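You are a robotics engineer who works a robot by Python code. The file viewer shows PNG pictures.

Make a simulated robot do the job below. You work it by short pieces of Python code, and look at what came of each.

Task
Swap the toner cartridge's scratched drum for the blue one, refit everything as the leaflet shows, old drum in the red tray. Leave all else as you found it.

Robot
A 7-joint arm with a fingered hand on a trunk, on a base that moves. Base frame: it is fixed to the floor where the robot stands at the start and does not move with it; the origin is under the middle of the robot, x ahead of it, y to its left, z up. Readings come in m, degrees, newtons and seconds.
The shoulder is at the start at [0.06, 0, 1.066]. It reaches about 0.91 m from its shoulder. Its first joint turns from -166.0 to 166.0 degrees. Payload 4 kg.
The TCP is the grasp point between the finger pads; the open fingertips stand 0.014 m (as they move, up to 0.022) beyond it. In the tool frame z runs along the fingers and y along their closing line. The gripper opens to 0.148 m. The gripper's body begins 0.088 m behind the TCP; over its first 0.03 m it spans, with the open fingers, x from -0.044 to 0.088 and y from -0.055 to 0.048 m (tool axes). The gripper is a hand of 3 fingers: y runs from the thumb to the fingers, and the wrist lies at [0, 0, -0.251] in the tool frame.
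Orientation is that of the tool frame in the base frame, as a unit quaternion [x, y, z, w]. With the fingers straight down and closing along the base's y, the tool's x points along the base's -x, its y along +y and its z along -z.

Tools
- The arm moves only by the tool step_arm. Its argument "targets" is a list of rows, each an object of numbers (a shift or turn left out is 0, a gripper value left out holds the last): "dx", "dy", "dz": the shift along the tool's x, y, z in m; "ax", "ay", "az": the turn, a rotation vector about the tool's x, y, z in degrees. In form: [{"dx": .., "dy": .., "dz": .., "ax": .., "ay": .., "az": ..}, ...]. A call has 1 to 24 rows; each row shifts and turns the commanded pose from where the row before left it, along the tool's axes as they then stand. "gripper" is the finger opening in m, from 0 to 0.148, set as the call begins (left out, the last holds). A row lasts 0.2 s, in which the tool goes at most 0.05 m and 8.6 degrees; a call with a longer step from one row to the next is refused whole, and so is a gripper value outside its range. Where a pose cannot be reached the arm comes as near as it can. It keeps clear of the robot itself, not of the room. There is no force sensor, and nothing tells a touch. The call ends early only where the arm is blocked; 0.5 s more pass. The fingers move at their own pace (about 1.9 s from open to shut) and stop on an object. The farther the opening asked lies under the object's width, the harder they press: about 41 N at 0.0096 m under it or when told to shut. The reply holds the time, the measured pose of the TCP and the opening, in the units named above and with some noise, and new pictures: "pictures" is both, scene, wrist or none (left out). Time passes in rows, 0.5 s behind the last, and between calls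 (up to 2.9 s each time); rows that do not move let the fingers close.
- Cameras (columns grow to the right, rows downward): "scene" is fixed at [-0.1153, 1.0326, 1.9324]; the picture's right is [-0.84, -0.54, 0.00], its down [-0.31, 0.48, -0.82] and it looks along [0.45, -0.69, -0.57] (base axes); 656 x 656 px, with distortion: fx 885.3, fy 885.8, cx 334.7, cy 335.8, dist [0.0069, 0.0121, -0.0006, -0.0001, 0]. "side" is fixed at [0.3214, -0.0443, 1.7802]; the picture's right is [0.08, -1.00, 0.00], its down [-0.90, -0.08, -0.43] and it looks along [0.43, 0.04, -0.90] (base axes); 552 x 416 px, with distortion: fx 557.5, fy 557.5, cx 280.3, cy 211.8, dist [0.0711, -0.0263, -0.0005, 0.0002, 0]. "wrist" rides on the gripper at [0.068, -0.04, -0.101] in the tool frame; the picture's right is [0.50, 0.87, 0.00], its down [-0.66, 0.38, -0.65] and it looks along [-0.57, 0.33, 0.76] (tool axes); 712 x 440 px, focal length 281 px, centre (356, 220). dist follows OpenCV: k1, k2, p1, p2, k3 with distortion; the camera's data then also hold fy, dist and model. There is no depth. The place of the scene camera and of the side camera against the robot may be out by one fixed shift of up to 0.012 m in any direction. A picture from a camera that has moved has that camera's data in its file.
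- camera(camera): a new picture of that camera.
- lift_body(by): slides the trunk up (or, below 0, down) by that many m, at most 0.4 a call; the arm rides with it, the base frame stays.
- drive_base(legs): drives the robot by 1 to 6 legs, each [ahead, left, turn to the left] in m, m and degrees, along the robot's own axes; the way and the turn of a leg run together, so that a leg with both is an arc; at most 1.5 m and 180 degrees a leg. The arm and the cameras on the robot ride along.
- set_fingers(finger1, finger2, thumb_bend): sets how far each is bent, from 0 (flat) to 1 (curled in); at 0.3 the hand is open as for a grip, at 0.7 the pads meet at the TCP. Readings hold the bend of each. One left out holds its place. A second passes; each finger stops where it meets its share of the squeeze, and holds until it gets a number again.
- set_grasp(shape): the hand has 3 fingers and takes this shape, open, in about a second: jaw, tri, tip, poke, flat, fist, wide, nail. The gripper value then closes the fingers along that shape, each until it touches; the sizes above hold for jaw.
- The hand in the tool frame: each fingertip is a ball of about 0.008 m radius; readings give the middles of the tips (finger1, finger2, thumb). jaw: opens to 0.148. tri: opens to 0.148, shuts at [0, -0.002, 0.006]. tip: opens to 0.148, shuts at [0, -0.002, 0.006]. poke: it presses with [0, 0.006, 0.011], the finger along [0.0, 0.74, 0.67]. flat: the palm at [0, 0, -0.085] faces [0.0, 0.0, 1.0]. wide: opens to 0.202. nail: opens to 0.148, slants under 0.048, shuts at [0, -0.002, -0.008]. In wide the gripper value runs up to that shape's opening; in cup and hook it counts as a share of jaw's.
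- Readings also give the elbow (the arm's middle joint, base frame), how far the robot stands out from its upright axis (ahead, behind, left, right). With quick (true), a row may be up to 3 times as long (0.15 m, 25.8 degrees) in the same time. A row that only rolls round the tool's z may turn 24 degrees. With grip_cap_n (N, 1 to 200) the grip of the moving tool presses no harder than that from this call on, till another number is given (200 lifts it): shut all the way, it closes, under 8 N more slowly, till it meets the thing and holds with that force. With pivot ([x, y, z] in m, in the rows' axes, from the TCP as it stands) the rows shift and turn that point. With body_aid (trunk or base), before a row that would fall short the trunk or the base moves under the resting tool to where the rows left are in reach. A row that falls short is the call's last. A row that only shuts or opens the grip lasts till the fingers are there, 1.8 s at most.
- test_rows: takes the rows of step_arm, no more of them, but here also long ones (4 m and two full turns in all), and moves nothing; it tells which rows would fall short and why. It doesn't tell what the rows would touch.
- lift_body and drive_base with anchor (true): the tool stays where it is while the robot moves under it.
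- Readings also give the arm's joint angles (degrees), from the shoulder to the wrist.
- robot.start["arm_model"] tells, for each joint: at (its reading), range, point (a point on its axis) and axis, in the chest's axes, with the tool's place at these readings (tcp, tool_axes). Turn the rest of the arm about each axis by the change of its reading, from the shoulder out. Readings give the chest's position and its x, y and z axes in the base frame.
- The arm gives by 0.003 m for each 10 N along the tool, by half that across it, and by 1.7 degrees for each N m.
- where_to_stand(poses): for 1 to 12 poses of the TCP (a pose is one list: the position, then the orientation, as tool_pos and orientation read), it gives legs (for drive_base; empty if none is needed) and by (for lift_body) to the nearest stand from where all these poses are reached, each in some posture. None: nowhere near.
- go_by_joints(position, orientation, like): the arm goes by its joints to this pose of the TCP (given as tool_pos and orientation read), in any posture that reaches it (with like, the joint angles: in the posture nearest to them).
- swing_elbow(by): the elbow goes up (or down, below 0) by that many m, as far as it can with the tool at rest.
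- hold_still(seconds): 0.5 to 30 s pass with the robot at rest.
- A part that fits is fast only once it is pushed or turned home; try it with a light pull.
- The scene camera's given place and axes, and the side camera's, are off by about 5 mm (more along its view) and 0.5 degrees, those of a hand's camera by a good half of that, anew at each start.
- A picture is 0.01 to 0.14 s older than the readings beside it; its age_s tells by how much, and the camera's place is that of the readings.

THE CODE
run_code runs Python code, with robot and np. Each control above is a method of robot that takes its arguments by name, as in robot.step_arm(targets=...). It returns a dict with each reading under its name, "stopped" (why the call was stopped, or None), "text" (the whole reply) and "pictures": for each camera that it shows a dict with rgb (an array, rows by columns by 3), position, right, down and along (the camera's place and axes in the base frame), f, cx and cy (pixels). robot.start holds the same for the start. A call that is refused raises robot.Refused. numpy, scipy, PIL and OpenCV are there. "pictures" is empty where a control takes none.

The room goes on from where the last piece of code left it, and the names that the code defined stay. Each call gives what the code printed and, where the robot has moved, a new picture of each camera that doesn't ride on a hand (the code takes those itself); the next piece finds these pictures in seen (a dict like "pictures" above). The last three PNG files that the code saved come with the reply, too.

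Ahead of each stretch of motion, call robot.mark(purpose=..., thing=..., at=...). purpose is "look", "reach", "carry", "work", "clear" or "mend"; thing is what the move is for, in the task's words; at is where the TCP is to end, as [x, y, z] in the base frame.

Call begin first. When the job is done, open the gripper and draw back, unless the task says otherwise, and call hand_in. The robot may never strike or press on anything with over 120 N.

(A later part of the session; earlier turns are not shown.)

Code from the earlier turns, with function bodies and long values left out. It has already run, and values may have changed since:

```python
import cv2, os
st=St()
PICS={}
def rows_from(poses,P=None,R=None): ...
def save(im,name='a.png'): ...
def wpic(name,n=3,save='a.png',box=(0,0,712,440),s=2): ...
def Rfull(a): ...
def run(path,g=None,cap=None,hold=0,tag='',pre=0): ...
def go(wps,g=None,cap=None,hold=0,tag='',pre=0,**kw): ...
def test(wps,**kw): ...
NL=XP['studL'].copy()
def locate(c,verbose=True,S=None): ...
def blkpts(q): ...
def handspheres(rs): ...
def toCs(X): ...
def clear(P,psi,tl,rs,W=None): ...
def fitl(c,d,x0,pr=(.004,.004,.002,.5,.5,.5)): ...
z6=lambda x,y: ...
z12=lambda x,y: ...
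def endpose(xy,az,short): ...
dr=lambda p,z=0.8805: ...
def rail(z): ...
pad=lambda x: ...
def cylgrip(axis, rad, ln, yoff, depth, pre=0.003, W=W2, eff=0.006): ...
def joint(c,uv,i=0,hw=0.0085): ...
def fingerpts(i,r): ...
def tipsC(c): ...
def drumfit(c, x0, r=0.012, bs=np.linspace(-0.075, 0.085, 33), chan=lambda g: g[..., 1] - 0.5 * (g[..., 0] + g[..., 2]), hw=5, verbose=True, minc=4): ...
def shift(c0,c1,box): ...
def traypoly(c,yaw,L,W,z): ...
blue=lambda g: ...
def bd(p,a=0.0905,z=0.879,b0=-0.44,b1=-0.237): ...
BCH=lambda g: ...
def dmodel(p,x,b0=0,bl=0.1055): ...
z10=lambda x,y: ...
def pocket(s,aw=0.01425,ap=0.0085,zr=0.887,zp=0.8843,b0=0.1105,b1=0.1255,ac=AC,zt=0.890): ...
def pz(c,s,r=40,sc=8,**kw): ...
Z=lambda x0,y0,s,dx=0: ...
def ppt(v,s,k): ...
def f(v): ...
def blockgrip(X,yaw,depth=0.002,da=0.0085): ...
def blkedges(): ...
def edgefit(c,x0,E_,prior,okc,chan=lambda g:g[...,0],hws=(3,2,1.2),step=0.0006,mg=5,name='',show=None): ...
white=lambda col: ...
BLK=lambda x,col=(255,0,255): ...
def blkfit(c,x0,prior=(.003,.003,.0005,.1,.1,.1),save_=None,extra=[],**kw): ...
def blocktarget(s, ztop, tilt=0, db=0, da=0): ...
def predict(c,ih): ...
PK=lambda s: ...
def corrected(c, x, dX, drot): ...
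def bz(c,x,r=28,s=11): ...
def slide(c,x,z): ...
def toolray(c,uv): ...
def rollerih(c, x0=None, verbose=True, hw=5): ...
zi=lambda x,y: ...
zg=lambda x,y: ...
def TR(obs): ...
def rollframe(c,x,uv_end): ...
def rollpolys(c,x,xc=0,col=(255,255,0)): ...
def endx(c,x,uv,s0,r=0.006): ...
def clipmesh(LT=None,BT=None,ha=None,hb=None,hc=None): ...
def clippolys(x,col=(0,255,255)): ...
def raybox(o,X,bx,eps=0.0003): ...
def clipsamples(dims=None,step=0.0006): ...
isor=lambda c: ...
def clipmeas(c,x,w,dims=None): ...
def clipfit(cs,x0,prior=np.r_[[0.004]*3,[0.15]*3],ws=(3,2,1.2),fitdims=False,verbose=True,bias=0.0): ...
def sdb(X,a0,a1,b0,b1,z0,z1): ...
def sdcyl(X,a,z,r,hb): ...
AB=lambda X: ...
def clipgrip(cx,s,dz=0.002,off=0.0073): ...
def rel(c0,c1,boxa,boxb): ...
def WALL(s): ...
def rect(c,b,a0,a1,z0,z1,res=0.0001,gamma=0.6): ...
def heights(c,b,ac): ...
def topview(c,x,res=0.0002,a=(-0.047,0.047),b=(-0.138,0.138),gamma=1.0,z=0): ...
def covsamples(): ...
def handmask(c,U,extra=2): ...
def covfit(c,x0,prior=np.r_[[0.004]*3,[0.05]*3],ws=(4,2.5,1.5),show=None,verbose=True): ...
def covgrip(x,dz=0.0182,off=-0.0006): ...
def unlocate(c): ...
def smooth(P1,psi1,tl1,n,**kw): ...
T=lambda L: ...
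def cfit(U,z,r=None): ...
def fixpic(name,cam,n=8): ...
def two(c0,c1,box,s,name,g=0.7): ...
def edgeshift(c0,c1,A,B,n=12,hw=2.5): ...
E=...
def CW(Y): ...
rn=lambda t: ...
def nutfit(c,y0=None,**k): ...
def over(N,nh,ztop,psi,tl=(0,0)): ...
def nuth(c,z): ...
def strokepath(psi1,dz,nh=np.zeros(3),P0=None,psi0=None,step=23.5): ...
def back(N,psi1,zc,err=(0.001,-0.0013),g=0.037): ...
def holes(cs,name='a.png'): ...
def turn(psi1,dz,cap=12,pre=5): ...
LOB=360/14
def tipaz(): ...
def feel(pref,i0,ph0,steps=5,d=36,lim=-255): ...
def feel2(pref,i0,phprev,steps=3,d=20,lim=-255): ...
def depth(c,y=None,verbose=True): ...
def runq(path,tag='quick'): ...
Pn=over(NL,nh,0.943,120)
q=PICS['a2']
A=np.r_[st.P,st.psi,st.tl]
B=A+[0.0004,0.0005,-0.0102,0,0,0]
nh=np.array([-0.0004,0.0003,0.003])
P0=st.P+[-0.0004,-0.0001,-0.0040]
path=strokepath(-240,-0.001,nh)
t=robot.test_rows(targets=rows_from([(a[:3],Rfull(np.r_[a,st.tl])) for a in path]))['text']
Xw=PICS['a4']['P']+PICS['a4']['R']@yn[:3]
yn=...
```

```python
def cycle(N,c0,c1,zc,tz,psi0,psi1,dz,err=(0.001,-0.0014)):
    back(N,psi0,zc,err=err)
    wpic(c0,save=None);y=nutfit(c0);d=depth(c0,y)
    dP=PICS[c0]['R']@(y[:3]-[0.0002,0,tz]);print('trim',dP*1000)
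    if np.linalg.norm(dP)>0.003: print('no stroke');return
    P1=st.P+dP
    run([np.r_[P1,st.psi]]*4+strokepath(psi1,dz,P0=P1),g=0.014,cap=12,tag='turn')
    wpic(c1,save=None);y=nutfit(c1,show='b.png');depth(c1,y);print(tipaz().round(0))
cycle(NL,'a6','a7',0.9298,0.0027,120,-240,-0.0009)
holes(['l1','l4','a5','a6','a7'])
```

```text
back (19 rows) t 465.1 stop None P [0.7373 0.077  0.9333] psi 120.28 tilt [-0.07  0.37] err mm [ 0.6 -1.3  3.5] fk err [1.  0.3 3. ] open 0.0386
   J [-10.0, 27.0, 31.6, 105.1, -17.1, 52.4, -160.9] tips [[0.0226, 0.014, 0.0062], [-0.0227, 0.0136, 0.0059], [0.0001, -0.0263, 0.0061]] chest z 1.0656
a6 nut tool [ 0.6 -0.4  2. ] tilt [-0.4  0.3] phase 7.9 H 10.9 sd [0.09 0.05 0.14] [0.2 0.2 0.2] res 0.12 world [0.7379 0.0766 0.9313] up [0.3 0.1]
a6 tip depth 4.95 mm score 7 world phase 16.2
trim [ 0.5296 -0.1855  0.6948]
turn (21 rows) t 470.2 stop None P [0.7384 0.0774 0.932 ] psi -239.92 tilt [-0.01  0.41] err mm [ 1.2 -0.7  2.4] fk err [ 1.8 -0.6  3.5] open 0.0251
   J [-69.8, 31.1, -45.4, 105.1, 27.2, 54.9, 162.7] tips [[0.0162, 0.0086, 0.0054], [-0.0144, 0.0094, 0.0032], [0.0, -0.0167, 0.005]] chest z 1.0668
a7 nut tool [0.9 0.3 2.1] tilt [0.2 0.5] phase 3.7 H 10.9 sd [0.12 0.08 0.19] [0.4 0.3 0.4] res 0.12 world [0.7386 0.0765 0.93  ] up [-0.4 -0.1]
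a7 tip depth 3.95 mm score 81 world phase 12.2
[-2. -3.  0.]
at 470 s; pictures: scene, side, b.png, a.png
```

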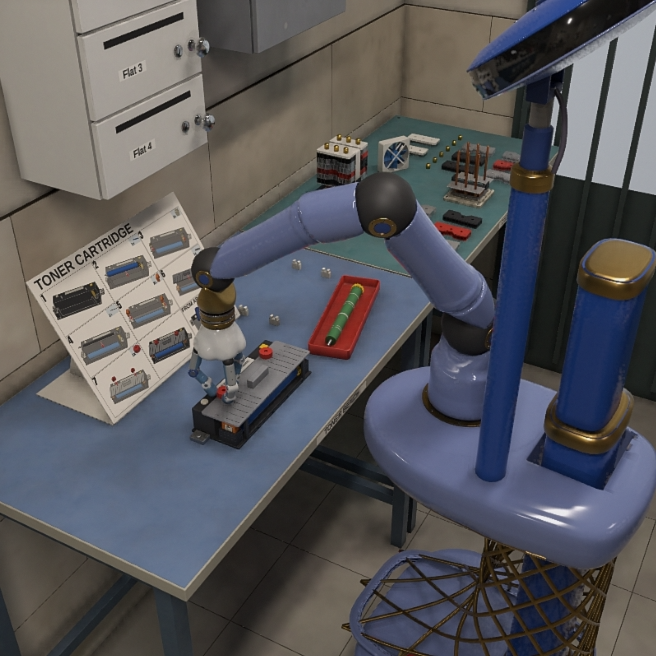

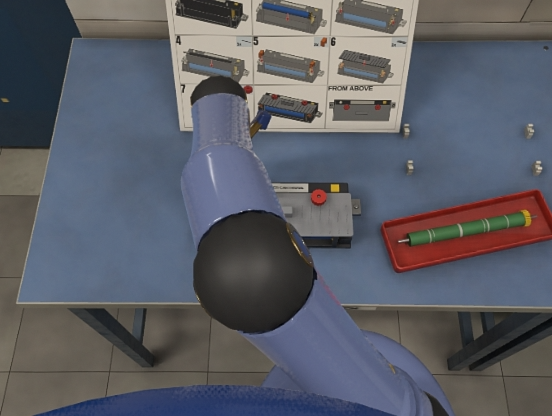

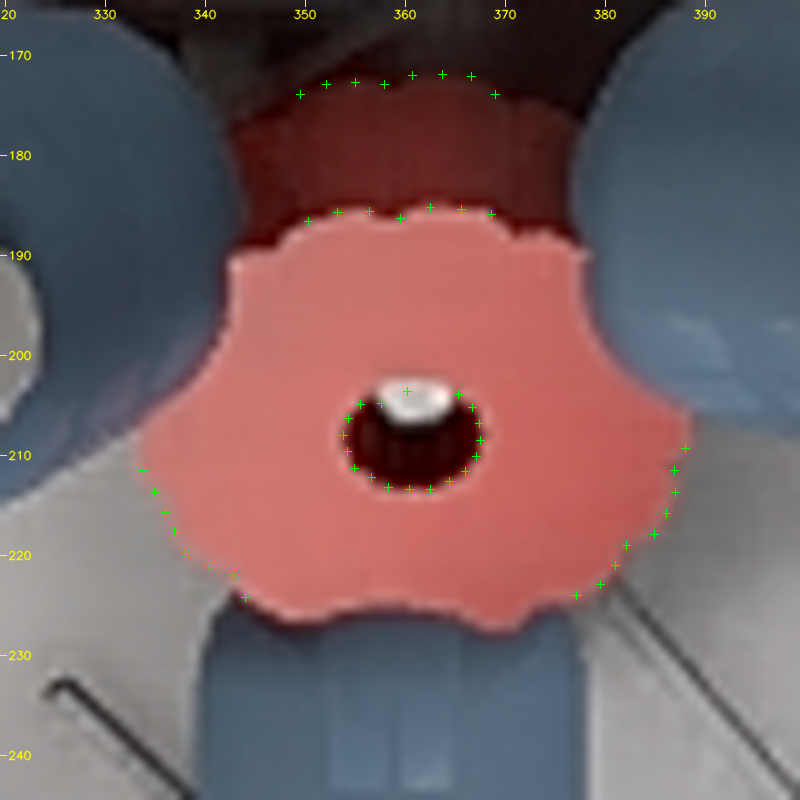

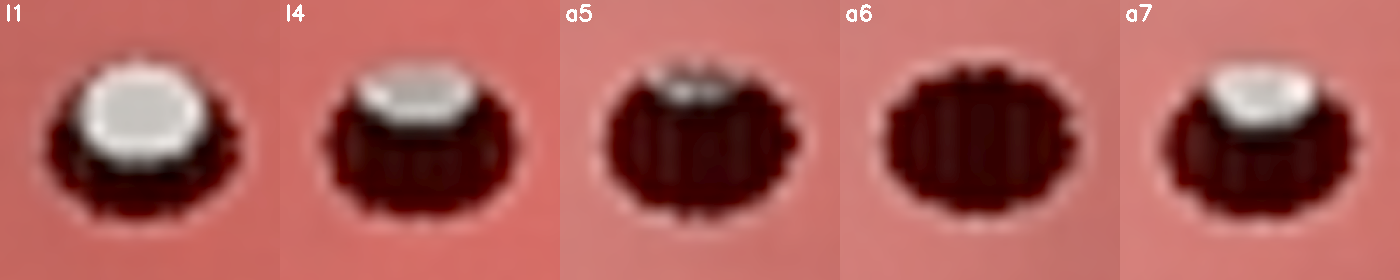

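```python
print(robot.test_rows(targets=rows_from([(a[:3],Rfull(np.r_[a,st.tl])) for a in strokepath(146,0)]))['text'])
cycle(NL,'a8','a9',0.9300,0.0034,146,-246,-0.0007,err=(0.0006,-0.0012))
holes(['l1','l4','a7','a8','a9'])
```

```text
every row is in reach
fingertips at the last pose, as now bent (base frame): [[0.746, 0.061, 0.927], [0.721, 0.078, 0.928], [0.748, 0.092, 0.927]]
back (20 rows) t 475.5 stop None P [0.7375 0.0773 0.934 ] psi 146.18 tilt [-0.01  0.06] err mm [ 0.5 -0.7  4. ] fk err [0.4 0.2 3.6] open 0.0369
   J [7.0, 35.8, 56.3, 105.1, -34.9, 58.2, -172.4] tips [[0.0218, 0.0125, 0.0055], [-0.0237, 0.0122, 0.0044], [-0.0001, -0.0264, 0.0056]] chest z 1.067
a8 nut tool [ 0.6 -0.1  3.2] tilt [-0.3 -0.1] phase 4.7 H 10.9 sd [0.1  0.06 0.16] [0.2 0.2 0.2] res 0.16 world [0.7381 0.0771 0.9307] up [0.3 0.1]
a8 tip depth 4.00 mm score 57 world phase 12.8
trim [ 0.4153 -0.1864  0.1687]
turn (22 rows) t 480.8 stop None P [0.7388 0.0764 0.9322] psi -246.35 tilt [-0.07  0.31] err mm [ 1.3 -1.5  2.8] fk err [ 1.2 -0.4  3.6] open 0.023
   J [-65.3, 29.0, -39.0, 105.1, 22.7, 53.6, 172.6] tips [[0.0149, 0.0081, 0.0052], [-0.0151, 0.009, 0.0057], [0.0003, -0.017, 0.0049]] chest z 1.0671
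a9 nut tool [-0.8  0.2  4.2] tilt [0.1 0.7] phase 3.9 H 10.9 sd [0.12 0.08 0.19] [0.4 0.3 0.4] res 0.13 world [0.7383 0.077  0.928 ] up [-0.3  0.2]
a9 tip depth 2.65 mm score 152 world phase 18.9
[-1. -1.  1.]
at 481 s; pictures: scene, side, b.png, a.png
```

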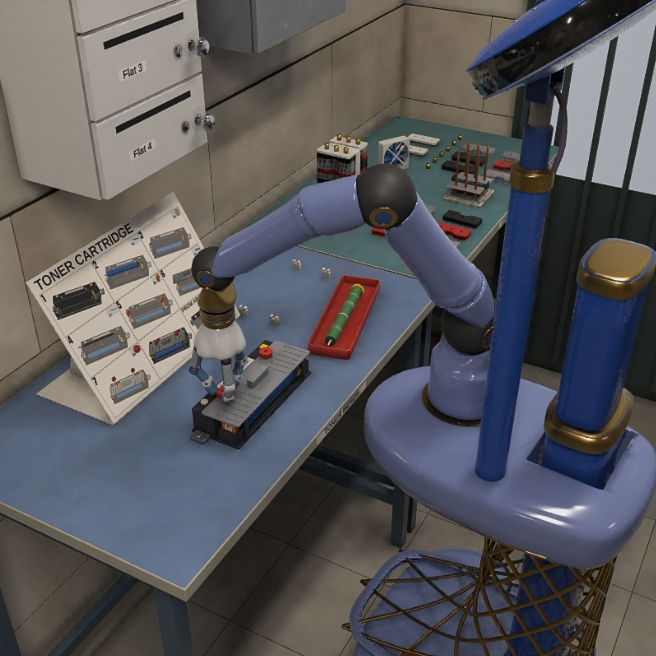

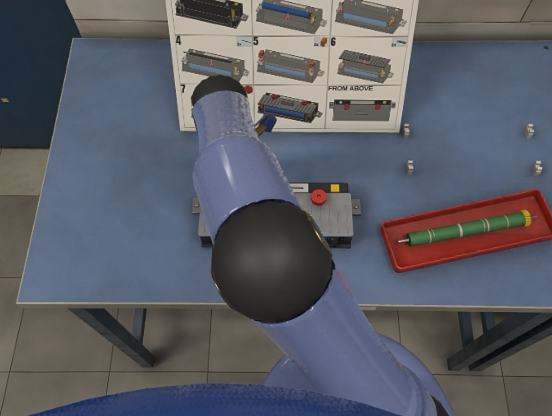

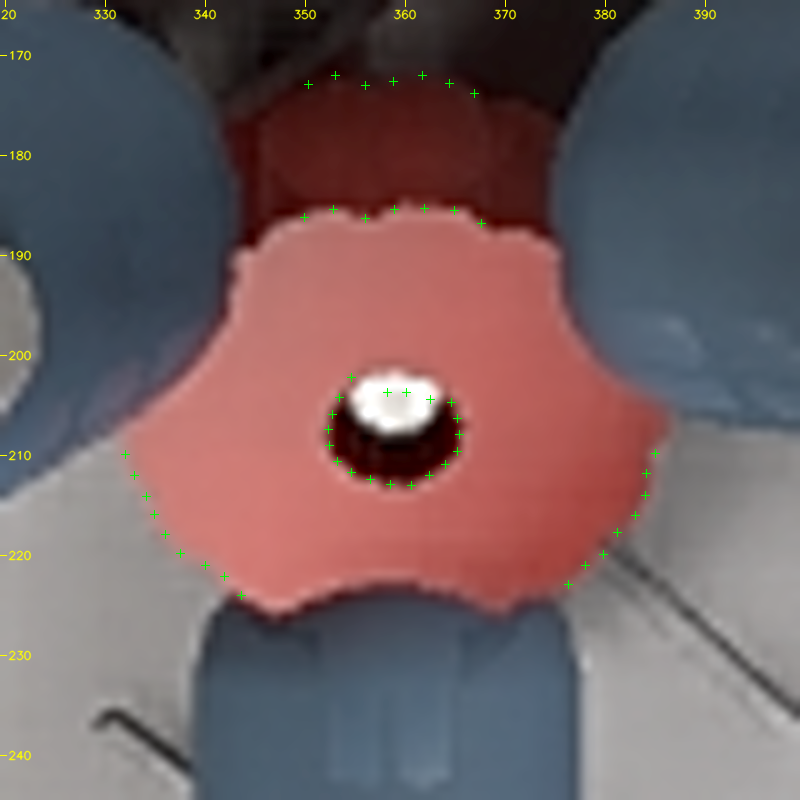

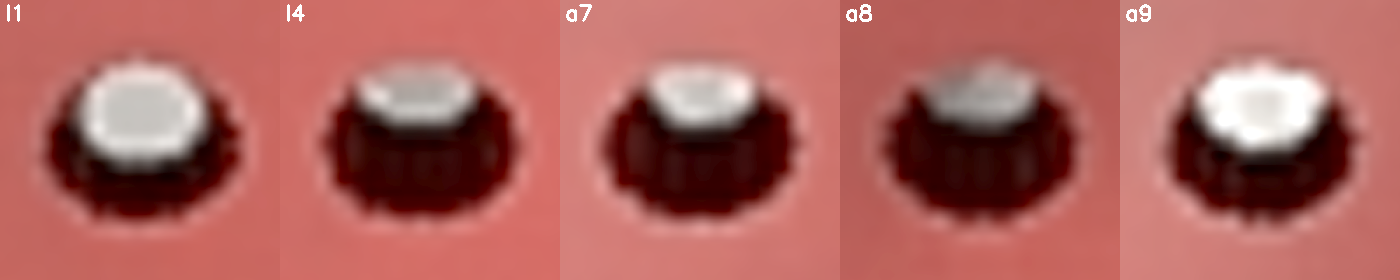

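```python
cycle(NL,'a10','a11',0.9292,0.0035,146,-160,-0.0006,err=(0.0004,-0.0012))
holes(['l1','z31','a9','a10','a11'])
```

```text
back (20 rows) t 486.1 stop None P [0.7385 0.0772 0.9341] psi 146.16 tilt [ 0.04 -0.22] err mm [ 1.2 -0.8  4.9] fk err [ 0.8 -0.7  5.2] open 0.0379
   J [7.3, 36.1, 56.8, 104.8, -35.2, 58.9, -172.2] tips [[0.0228, 0.0127, 0.0057], [-0.0222, 0.0129, 0.0057], [-0.0004, -0.026, 0.0063]] chest z 1.0666
a10 nut tool [0.6 0.1 5. ] tilt [-0.2  0. ] phase 9.9 H 10.9 sd [0.09 0.06 0.15] [0.2 0.2 0.3] res 0.18 world [0.7389 0.0768 0.9291] up [0.1 0.4]
a10 tip depth 2.85 mm score 112 world phase 18.0
trim [ 0.3105 -0.3305 -1.5306]
turn (19 rows) t 490.3 stop None P [0.7401 0.0766 0.9305] psi -160.20 tilt [-0.01  0.1 ] err mm [ 2.5 -1.1  3.4] fk err [ 1.4 -0.3  4.3] open 0.022
   J [-41.2, 24.5, -7.8, 105.0, 4.3, 50.7, 101.7] tips [[0.0148, 0.0079, 0.005], [-0.0172, 0.0082, 0.005], [-0.0003, -0.017, 0.0056]] chest z 1.067
a11 nut tool [-1.3 -0.3  3.3] tilt [-0.2  0.1] phase 12.8 H 10.9 sd [0.13 0.08 0.19] [0.4 0.3 0.4] res 0.14 world [0.7388 0.0764 0.9271] up [-0.1  0.1]
a11 tip depth 2.10 mm score 81 world phase 18.7
[-2.  5. -1.]
at 490 s; pictures: scene, side, b.png, a.png
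```

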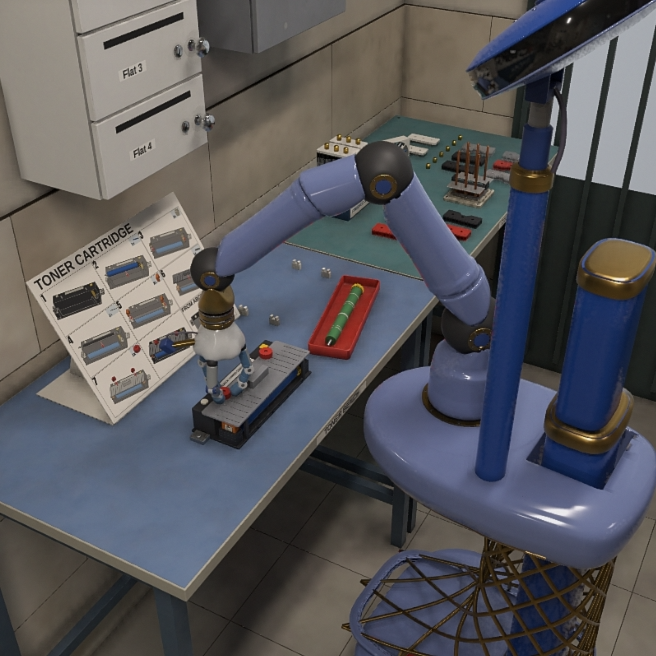

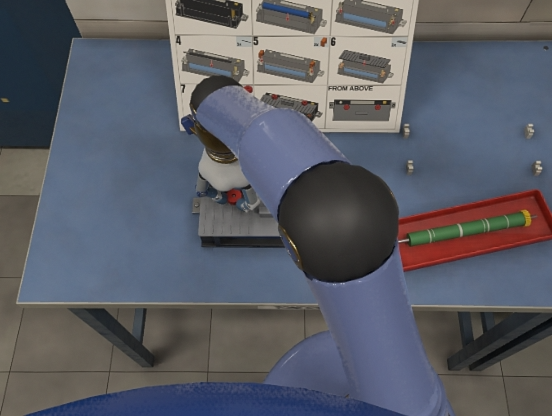

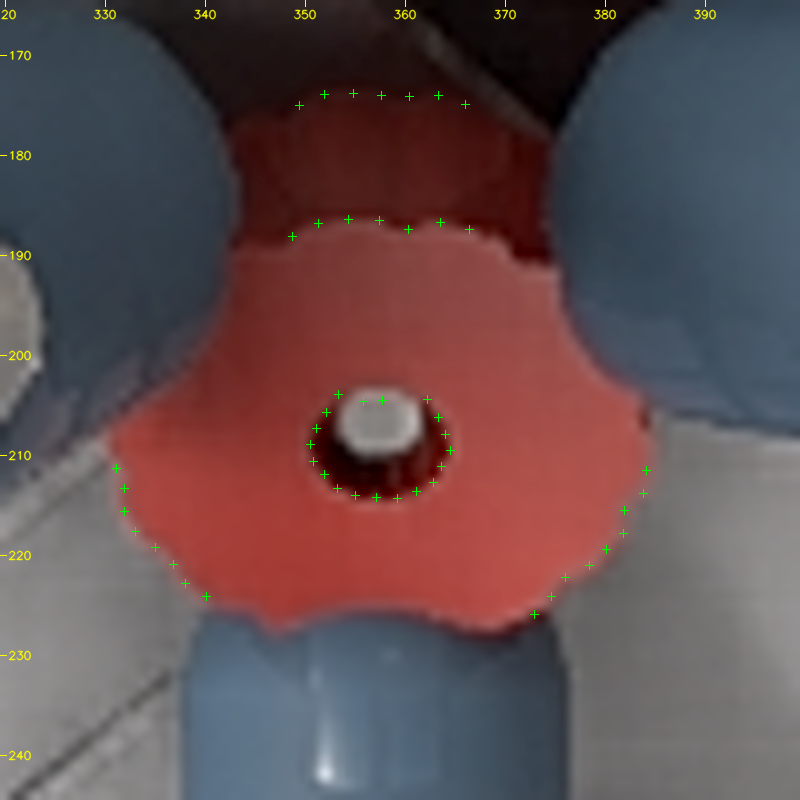

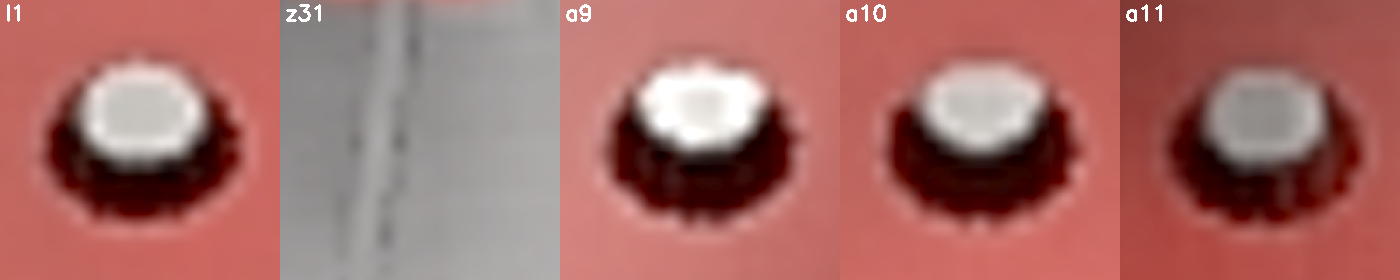

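```python
def tighten(pref,i0,phprev,steps,d,lim=-246,dP=(0,0,0),stop=0.75):
    tot=0
    for i in range(steps):
        if st.psi-d<lim-0.1: print('end of stroke');break
        P1=st.P+(np.array(dP) if i==0 else 0)
        run([np.r_[P1,st.psi-d/2],np.r_[P1,st.psi-d]],tag='turn')
        c='%s%d'%(pref,i0+i);wpic(c,save=None);y=nutfit(c,show='b.png');depth(c,y);ph=np.degrees(y[5]);lag=(phprev-ph+3)%LOB-3;phprev=ph;tot+=d-lag
        print('   lag in this step %.1f of %.0f'%(lag,d),'turned %.0f'%tot,'tips',tipaz().round(0))
        if lag>stop*d or np.abs(tipaz()).max()>20 or np.linalg.norm(y[:2])>0.0035: break
    return c,ph
c,ph=tighten('a',12,12.8,4,21,dP=(-0.0006,0,0.0006))
```

```text
turn (2 rows) t 491.0 stop None P [0.7395 0.0764 0.9312] psi -181.00 tilt [0.05 0.01] err mm [ 2.5 -1.3  3.5] fk err [ 1.6 -0.6  3.7] open 0.022
   J [-44.8, 24.7, -12.2, 105.1, 6.5, 50.8, 120.6] tips [[0.0148, 0.0079, 0.005], [-0.0159, 0.0094, 0.0055], [-0.0003, -0.017, 0.0056]] chest z 1.0674
a12 nut tool [-1.  -0.3  3.2] tilt [ 0.3 -0.1] phase 13.4 H 10.9 sd [0.12 0.08 0.19] [0.4 0.3 0.4] res 0.12 world [0.7385 0.0767 0.928 ] up [ 0.1 -0.3]
a12 tip depth 2.00 mm score 139 world phase 14.4
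   lag in this step -0.6 of 21 turned 22 tips [-2. -1. -1.]
turn (2 rows) t 491.8 stop None P [0.7392 0.0764 0.9314] psi -202.00 tilt [ 0.08 -0.14] err mm [ 2.2 -1.3  3.8] fk err [ 1.4 -1.2  3.7] open 0.022
   J [-48.4, 25.1, -16.7, 105.1, 8.8, 51.1, 139.8] tips [[0.0155, 0.0091, 0.0057], [-0.0159, 0.0094, 0.0055], [-0.0003, -0.017, 0.0056]] chest z 1.0673
a13 nut tool [-0.9 -0.4  3.3] tilt [-0.1 -0.4] phase 11.6 H 10.9 sd [0.13 0.08 0.19] [0.4 0.3 0.4] res 0.14 world [0.7385 0.0771 0.9281] up [0.3 0.1]
a13 tip depth 1.95 mm score 136 world phase 7.9
   lag in this step 1.7 of 21 turned 41 tips [ 0. -1. -1.]
turn (2 rows) t 492.6 stop None P [0.7386 0.076  0.9312] psi -223.08 tilt [0.02 0.07] err mm [ 1.6 -1.7  3.5] fk err [ 0.8 -1.5  3.8] open 0.022
   J [-51.9, 25.5, -21.2, 105.3, 11.5, 51.3, 158.6] tips [[0.0153, 0.0089, 0.0067], [-0.015, 0.0086, 0.0059], [-0.0006, -0.0185, 0.0052]] chest z 1.0673
a14 nut tool [-0.4 -0.5  3.2] tilt [0.  0.4] phase 8.9 H 10.9 sd [0.13 0.08 0.2 ] [0.4 0.3 0.3] res 0.18 world [0.7386 0.0766 0.9279] up [-0.3  0.1]
a14 tip depth 1.85 mm score 153 world phase 0.6
   lag in this step 2.7 of 21 turned 59 tips [ 0.  0. -2.]
turn (2 rows) t 493.4 stop None P [0.7382 0.0763 0.9313] psi -243.86 tilt [-0.   -0.02] err mm [ 1.2 -1.4  3.6] fk err [ 0.8 -0.3  4.5] open 0.0221
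   J [-61.7, 27.8, -33.8, 105.1, 19.0, 52.8, 173.3] tips [[0.0161, 0.0086, 0.0059], [-0.0151, 0.0095, 0.0044], [-0.0006, -0.0185, 0.0052]] chest z 1.0666
a15 nut tool [-0.2 -0.4  3.8] tilt [-0.4 -0.1] phase 4.9 H 10.9 sd [0.12 0.08 0.19] [0.4 0.3 0.3] res 0.14 world [0.7384 0.0766 0.9275] up [0.4 0.1]
a15 tip depth 1.65 mm score 165 world phase 17.3
   lag in this step 4.0 of 21 turned 76 tips [-2. -2. -2.]
at 493 s; pictures: scene, side, b.png
```

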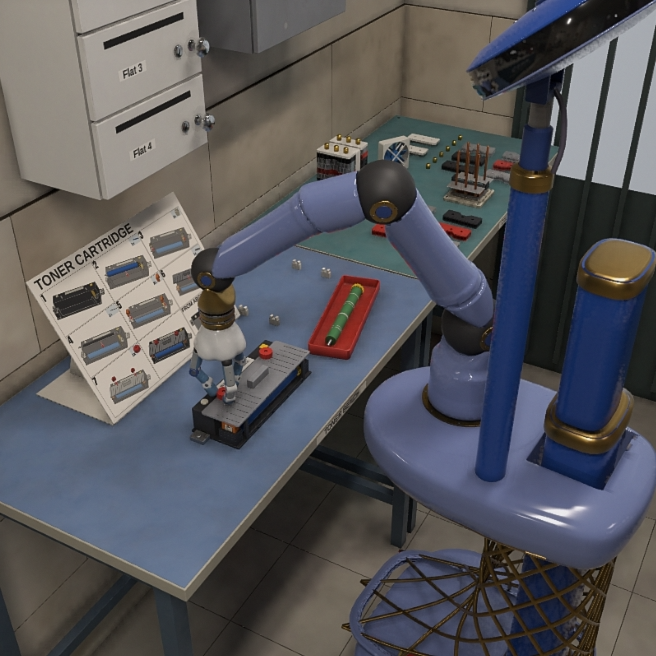

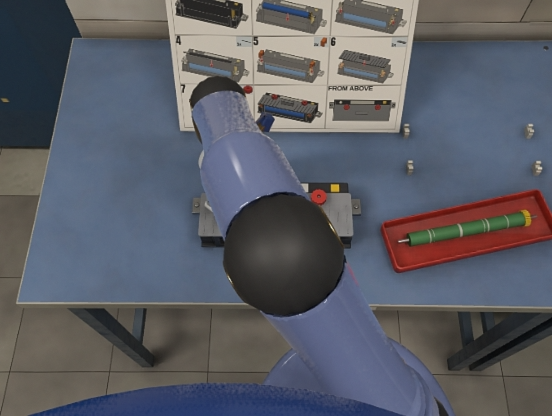

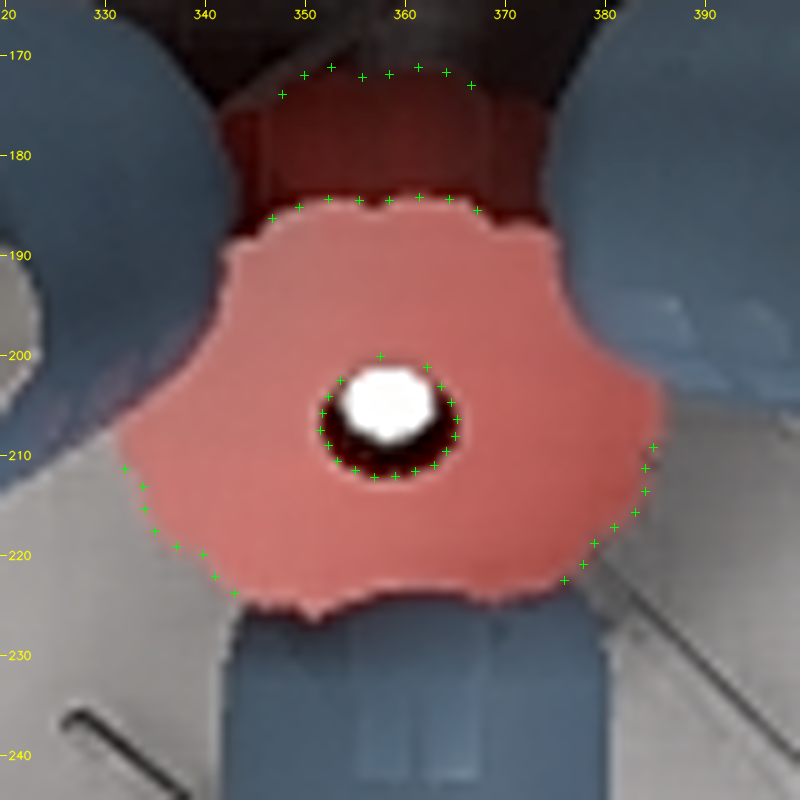

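```python
back(NL,-130,0.9282,err=(0.0012,-0.0012))
wpic('a16',save=None);y=nutfit('a16');depth('a16',y)
dP=PICS['a16']['R']@(y[:3]-[0.0002,0,0.0038]);print('trim',dP*1000)
run([np.r_[st.P+dP,st.psi]]*5,g=0.014,cap=14)
wpic('a17',save=None);y=nutfit('a17');depth('a17',y);print(tipaz().round(0))
c,ph=tighten('a',18,np.degrees(y[5]),2,20,stop=2)
```

```text
back (8 rows) t 496.3 stop None P [0.7375 0.0765 0.9335] psi -129.64 tilt [-0.22  0.14] err mm [ 1.  -1.6  5.3] fk err [ 1.1 -1.6  5.1] open 0.037
   J [-46.0, 24.6, -13.9, 105.1, 7.7, 51.3, 68.4] tips [[0.0226, 0.0127, 0.0055], [-0.0229, 0.0129, 0.0059], [-0.0002, -0.0259, 0.0063]] chest z 1.0662
a16 nut tool [0.5 0.6 5.5] tilt [-0.7 -0.2] phase 16.6 H 10.9 sd [0.09 0.06 0.14] [0.2 0.2 0.2] res 0.12 world [0.7382 0.0765 0.928 ] up [-0.2  0.5]
a16 tip depth 1.85 mm score 139 world phase 17.6
trim [ 0.6574 -0.1006 -1.6661]
 (5 rows) t 497.3 stop None P [0.7384 0.0774 0.93  ] psi -129.89 tilt [-0.27  0.23] err mm [ 1.3 -0.5  3.5] fk err [0.8 0.2 3.9] open 0.0262
   J [-46.0, 25.0, -13.8, 105.0, 7.9, 51.0, 68.5] tips [[0.0145, 0.0073, 0.0044], [-0.016, 0.009, 0.004], [0.0, -0.018, 0.0036]] chest z 1.0662
a17 nut tool [-0.6  0.4  2.6] tilt [-0.8 -0.1] phase 16.1 H 10.9 sd [0.12 0.08 0.18] [0.4 0.3 0.4] res 0.15 world [0.7383 0.0767 0.9274] up [-0.3  0.4]
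a17 tip depth 1.90 mm score 137 world phase 17.4
[-3.  1.  0.]
turn (2 rows) t 498.2 stop None P [0.7377 0.0773 0.9305] psi -149.55 tilt [-0.24  0.31] err mm [ 0.5 -0.6  4. ] fk err [0.7 0.1 3.8] open 0.0252
   J [-49.2, 25.2, -17.8, 105.2, 10.1, 51.0, 86.3] tips [[0.0177, 0.005, 0.0053], [-0.0135, 0.0107, 0.0038], [0.0, -0.0174, 0.0037]] chest z 1.0662
a18 nut tool [-0.3  0.6  3.5] tilt [-0.4 -0.7] phase 1.4 H 10.9 sd [0.13 0.09 0.2 ] [0.4 0.4 0.4] res 0.17 world [0.7377 0.0767 0.927 ] up [0.7 0.4]
a18 tip depth 1.70 mm score 68 world phase 22.4
   lag in this step 14.7 of 20 turned 5 tips [-14.  -8.   0.]
turn (2 rows) t 499.2 stop None P [0.7387 0.0766 0.9306] psi -169.34 tilt [0.02 0.32] err mm [ 1.5 -1.3  4.1] fk err [ 1.2 -0.1  3.9] open 0.0244
   J [-52.4, 25.6, -21.9, 105.3, 12.4, 51.1, 104.3] tips [[0.0153, 0.0058, 0.0049], [-0.0135, 0.0107, 0.0038], [0.0, -0.0174, 0.0037]] chest z 1.0662
a19 nut tool [-0.7  0.5  3.6] tilt [-0.5 -0.5] phase 23.8 H 10.9 sd [0.13 0.08 0.2 ] [0.4 0.3 0.4] res 0.17 world [0.7381 0.076  0.927 ] up [0.4 0.3]
a19 tip depth 1.90 mm score 128 world phase 13.1
   lag in this step 3.4 of 20 turned 22 tips [-9. -8.  0.]
at 499 s; pictures: scene, side, b.png
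```

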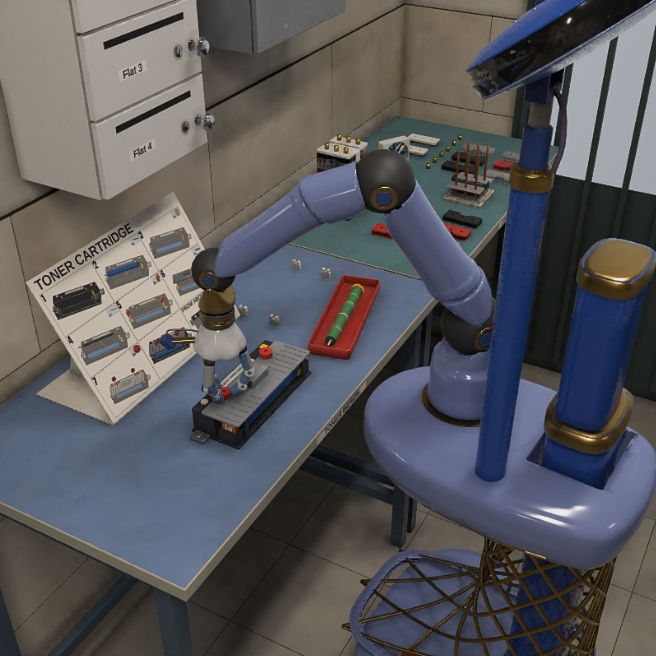

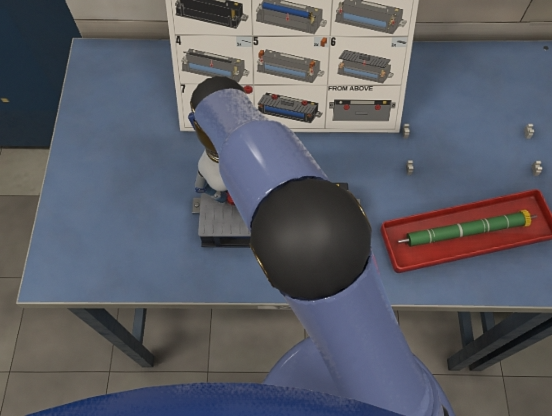

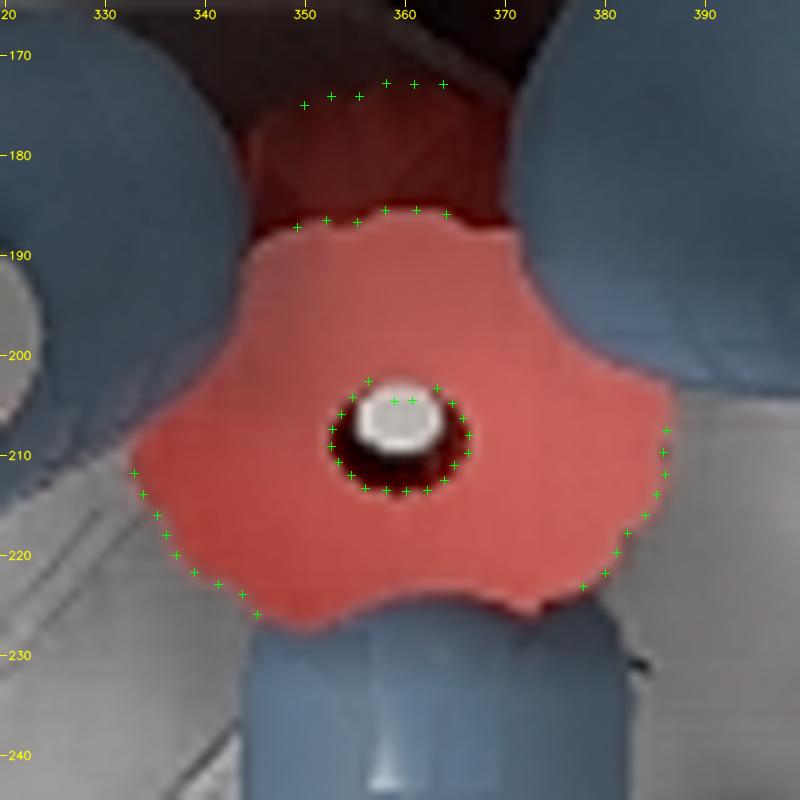

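```python
c,ph=tighten('a',20,ph,3,20,stop=0.8)
```

```text
turn (2 rows) t 500.1 stop None P [0.7392 0.0765 0.9315] psi -189.49 tilt [-0.05  0.33] err mm [ 2.  -1.5  5. ] fk err [ 1.6 -1.3  4. ] open 0.0241
   J [-55.6, 26.3, -26.2, 105.2, 14.8, 51.7, 122.2] tips [[0.0114, 0.0118, 0.0035], [-0.0135, 0.0107, 0.0038], [0.0, -0.0184, 0.0051]] chest z 1.0662
a20 nut tool [-0.5 -1.   3.8] tilt [-0.3  0.2] phase 15.1 H 10.9 sd [0.12 0.07 0.19] [0.4 0.3 0.3] res 0.15 world [0.7388 0.0775 0.9277] up [-0.1  0. ]
a20 tip depth 1.75 mm score 136 world phase 24.5
   lag in this step 8.7 of 20 turned 11 tips [16. -8.  0.]
turn (2 rows) t 500.9 stop None P [0.7369 0.0756 0.9312] psi -209.21 tilt [-0.26  0.22] err mm [-0.2 -2.3  4.6] fk err [ 0.4 -1.8  4.1] open 0.0241
   J [-58.9, 27.0, -30.4, 105.3, 17.2, 52.3, 140.0] tips [[0.0143, 0.0094, 0.0055], [-0.0116, 0.0116, 0.0041], [0.0003, -0.0193, 0.0044]] chest z 1.0662
a21 nut tool [ 0.3 -1.5  3.9] tilt [-0.7  0.6] phase 3.7 H 10.9 sd [0.12 0.08 0.2 ] [0.4 0.3 0.4] res 0.19 world [0.7379 0.0768 0.9272] up [0.1 0.7]
a21 tip depth 1.65 mm score 132 world phase 7.1
   lag in this step 11.4 of 20 turned 20 tips [  3. -15.   1.]
turn (2 rows) t 501.8 stop None P [0.7385 0.0747 0.9307] psi -229.38 tilt [-0.18  0.22] err mm [ 1.4 -3.2  4.2] fk err [ 1.  -2.7  4.2] open 0.0246
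   J [-62.2, 28.0, -34.9, 105.3, 19.9, 52.9, 157.8] tips [[0.0147, 0.0063, 0.0043], [-0.0149, 0.0096, 0.005], [0.0, -0.0178, 0.005]] chest z 1.0662
a22 nut tool [-1.3 -1.4  3.8] tilt [-0.   0.2] phase 9.8 H 10.9 sd [0.13 0.08 0.19] [0.4 0.3 0.4] res 0.14 world [0.7387 0.0766 0.9269] up [ 0.1 -0. ]
a22 tip depth 1.65 mm score 168 world phase 7.8
   lag in this step 19.6 of 20 turned 20 tips [-7. -3.  0.]
at 502 s; pictures: scene, side, b.png
```

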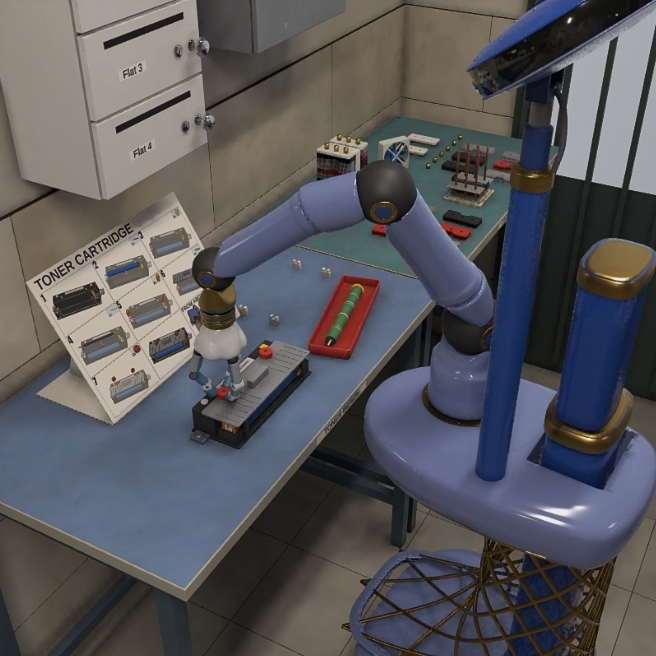

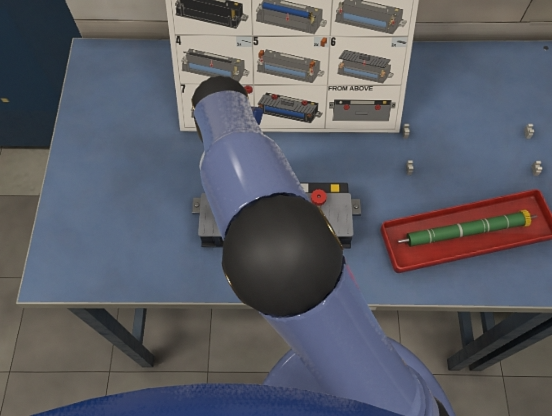

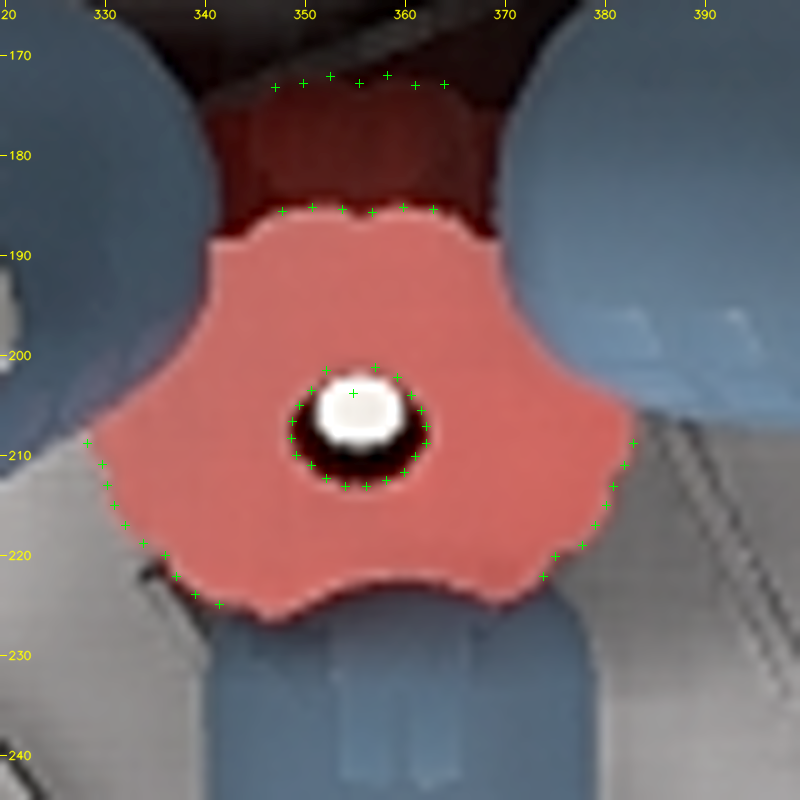

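```python
robot.mark(purpose='clear',thing='red nut (left)',at=[0.65,-0.08,1.08])
w=[(st.P+[0,0,0.004],st.psi,0.002),(st.P+[0,0,0.05],st.psi,0.018),((0.65,-0.08,1.08),-215,0.04)]
test(w)
go(w,g=0.07,cap=200,pre=2,rad=0.03)
fixpic('S23','scene');fixpic('D23','side');wpic('a23',save='c.png')
two('S','S23',(150,240,400,470),3,'a.png',g=0.8)
two('D','D23',(170,110,552,290),2,'b.png',g=0.8)
```

```text
every row is in reach
fingertips at the last pose, as now bent (base frame): [[0.66, -0.095, 1.08], [0.633, -0.08, 1.079], [0.661, -0.066, 1.079]]
 (12 rows) t 505.9 stop None P [ 0.6525 -0.0816  1.0863] psi -215.06 tilt [0.21 0.41] err mm [ 2.5 -1.6  6.3] fk err [ 2.4 -1.   5.6] open 0.0701
   J [-66.7, -14.4, -40.0, 118.9, -9.4, 72.1, 155.7] tips [[0.0372, 0.0214, 0.0064], [-0.0369, 0.0205, 0.0059], [0.0001, -0.0434, 0.0065]] chest z 1.0661
at 506 s; pictures: scene, side, c.png, a.png, b.png
```

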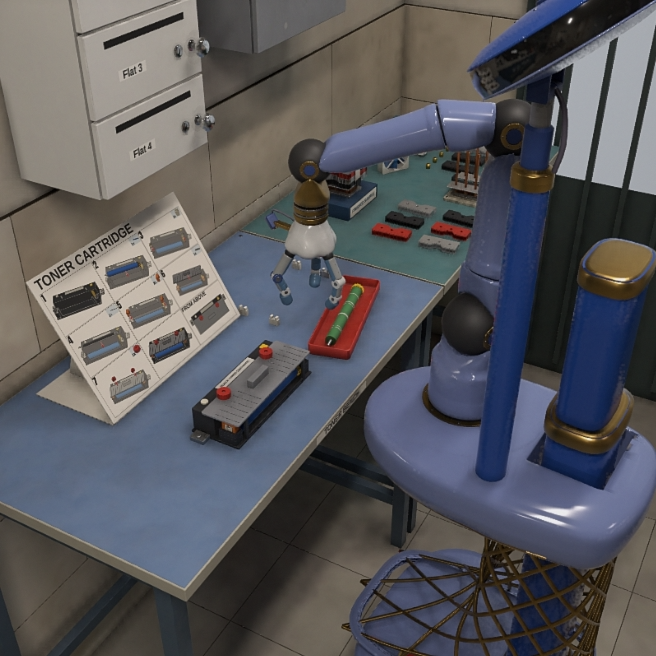

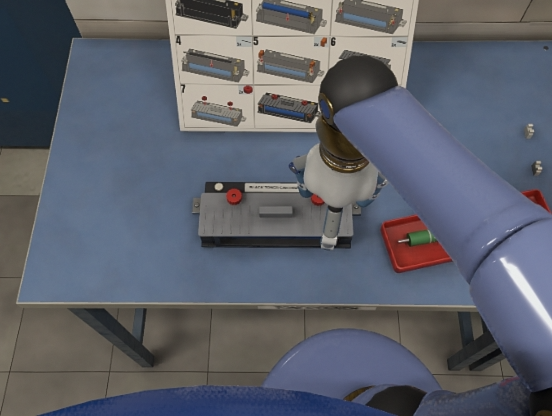

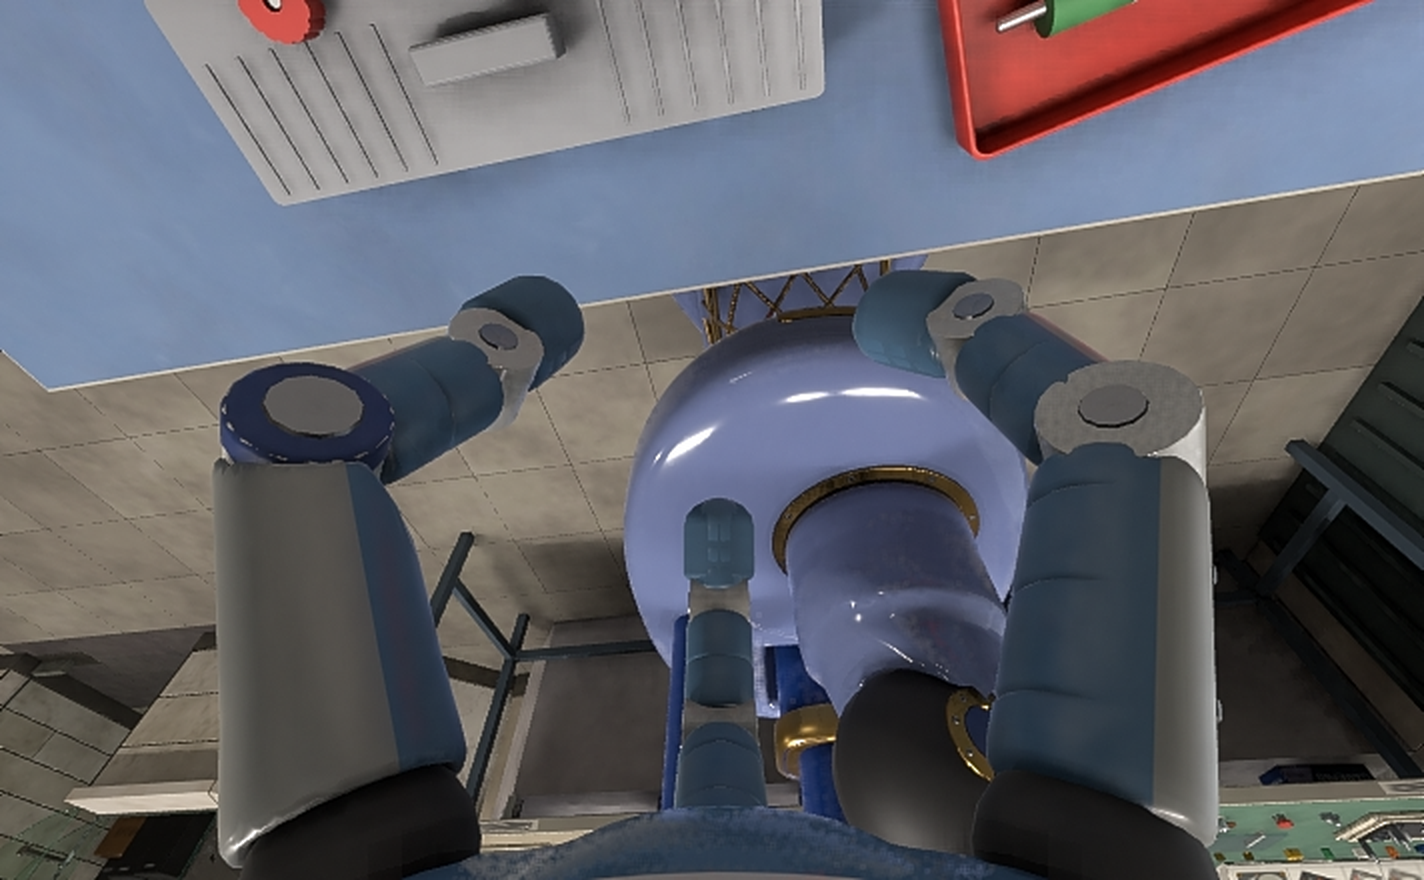

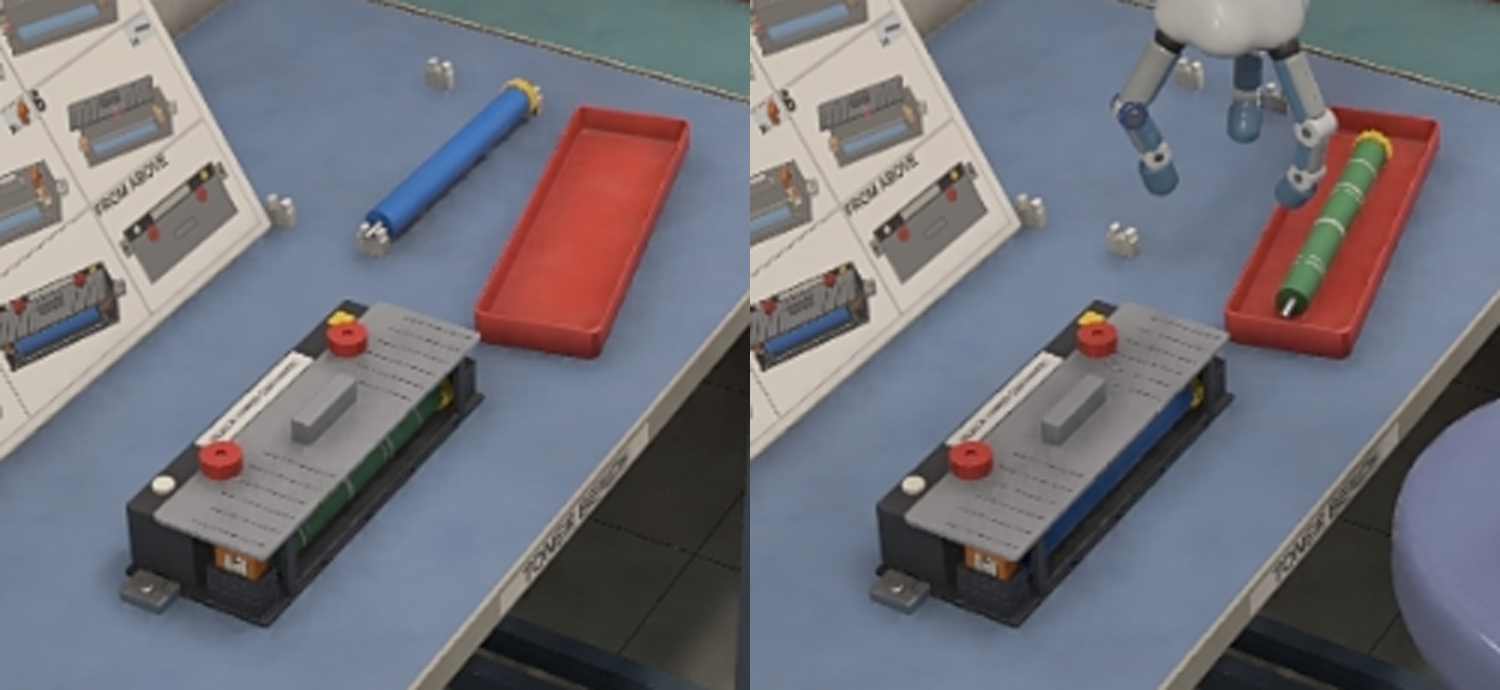

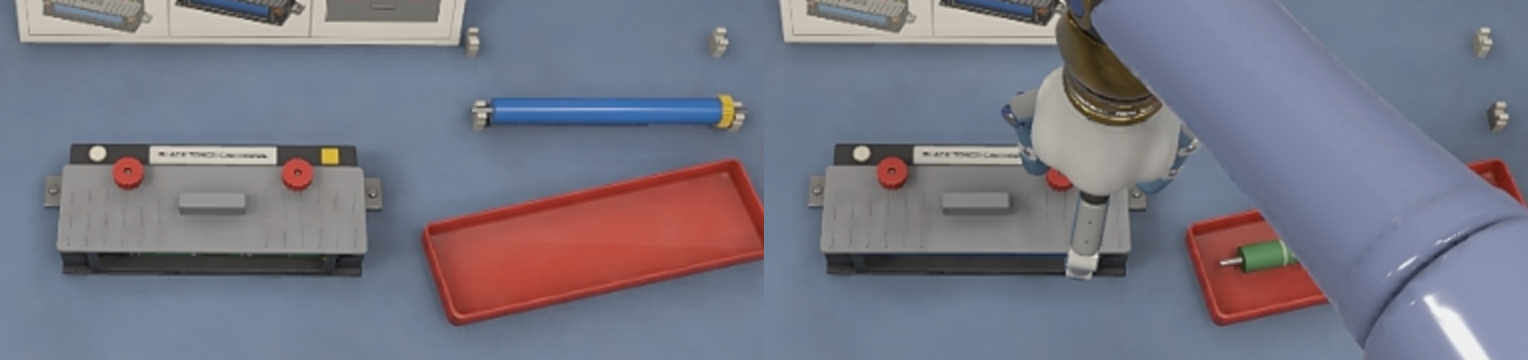

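```python
def shiftc(c0,c1,box):
    x0,y0,x1,y1=box;f=lambda c:(PICS[c]['rgb'][y0:y1,x0:x1,0].astype(np.float32)-PICS[c]['rgb'][y0:y1,x0:x1,1])
    w=np.eye(2,3,dtype=np.float32);cv2.findTransformECC(f(c0),f(c1),w,cv2.MOTION_TRANSLATION,(3,100,1e-6),None,1);return w[:,2].round(2)
print('left nut',shiftc('S','S23',(212,382,236,404)),'right nut',shiftc('S','S23',(256,347,277,362)),'tray corner',shiftc('S','S23',(335,345,360,363)))
print('bracket',shift('S','S23',(188,428,212,446)).round(2),'leaflet',shift('S','S23',(60,280,200,380)).round(2),'clip L',shiftc('S','S23',(218,424,242,436)))
for k,(A,B) in E.items():
    s,sc,J,M=edgeshift('S','S23',np.array(A),np.array(B));print(k,'shift %.2f corr %.3f'%(s,sc),J.round(2))
two('S','S23',(185,335,315,455),6,'a.png')
d=np.abs(PICS['S']['rgb'].astype(int)-PICS['S23']['rgb']).max(2);save(np.dstack([np.clip(d*4,0,255).astype(np.uint8)]*3),'b.png')
```

```text
left nut [-0.02  0.06] right nut [-0.02  0.15] tray corner [0.1  0.24]
bracket [0.01 0.01] leaflet [-0.  0.] clip L [-0.07  0.11]
left b shift 0.42 corr 0.999 [ 0.    0.41 -0.39]
left f shift 0.21 corr 1.000 [ 0.    0.41 -0.4 ]
back L shift 0.33 corr 0.998 [-0.44 -0.   -0.34]
front L shift 0.42 corr 0.998 [-0.46 -0.   -0.33]
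front M shift 0.09 corr 0.999 [-0.45 -0.   -0.32]
front R shift -0.51 corr 0.992 [-0.42 -0.   -0.3 ]
right f shift 0.12 corr 0.999 [-0.    0.32 -0.39]
ref hopper back shift 0.03 corr 1.000 [-0.43 -0.   -0.34]
ref hopper left shift 0.06 corr 0.997 [ 0.    0.4  -0.39]
at 506 s; pictures: a.png, b.png
```

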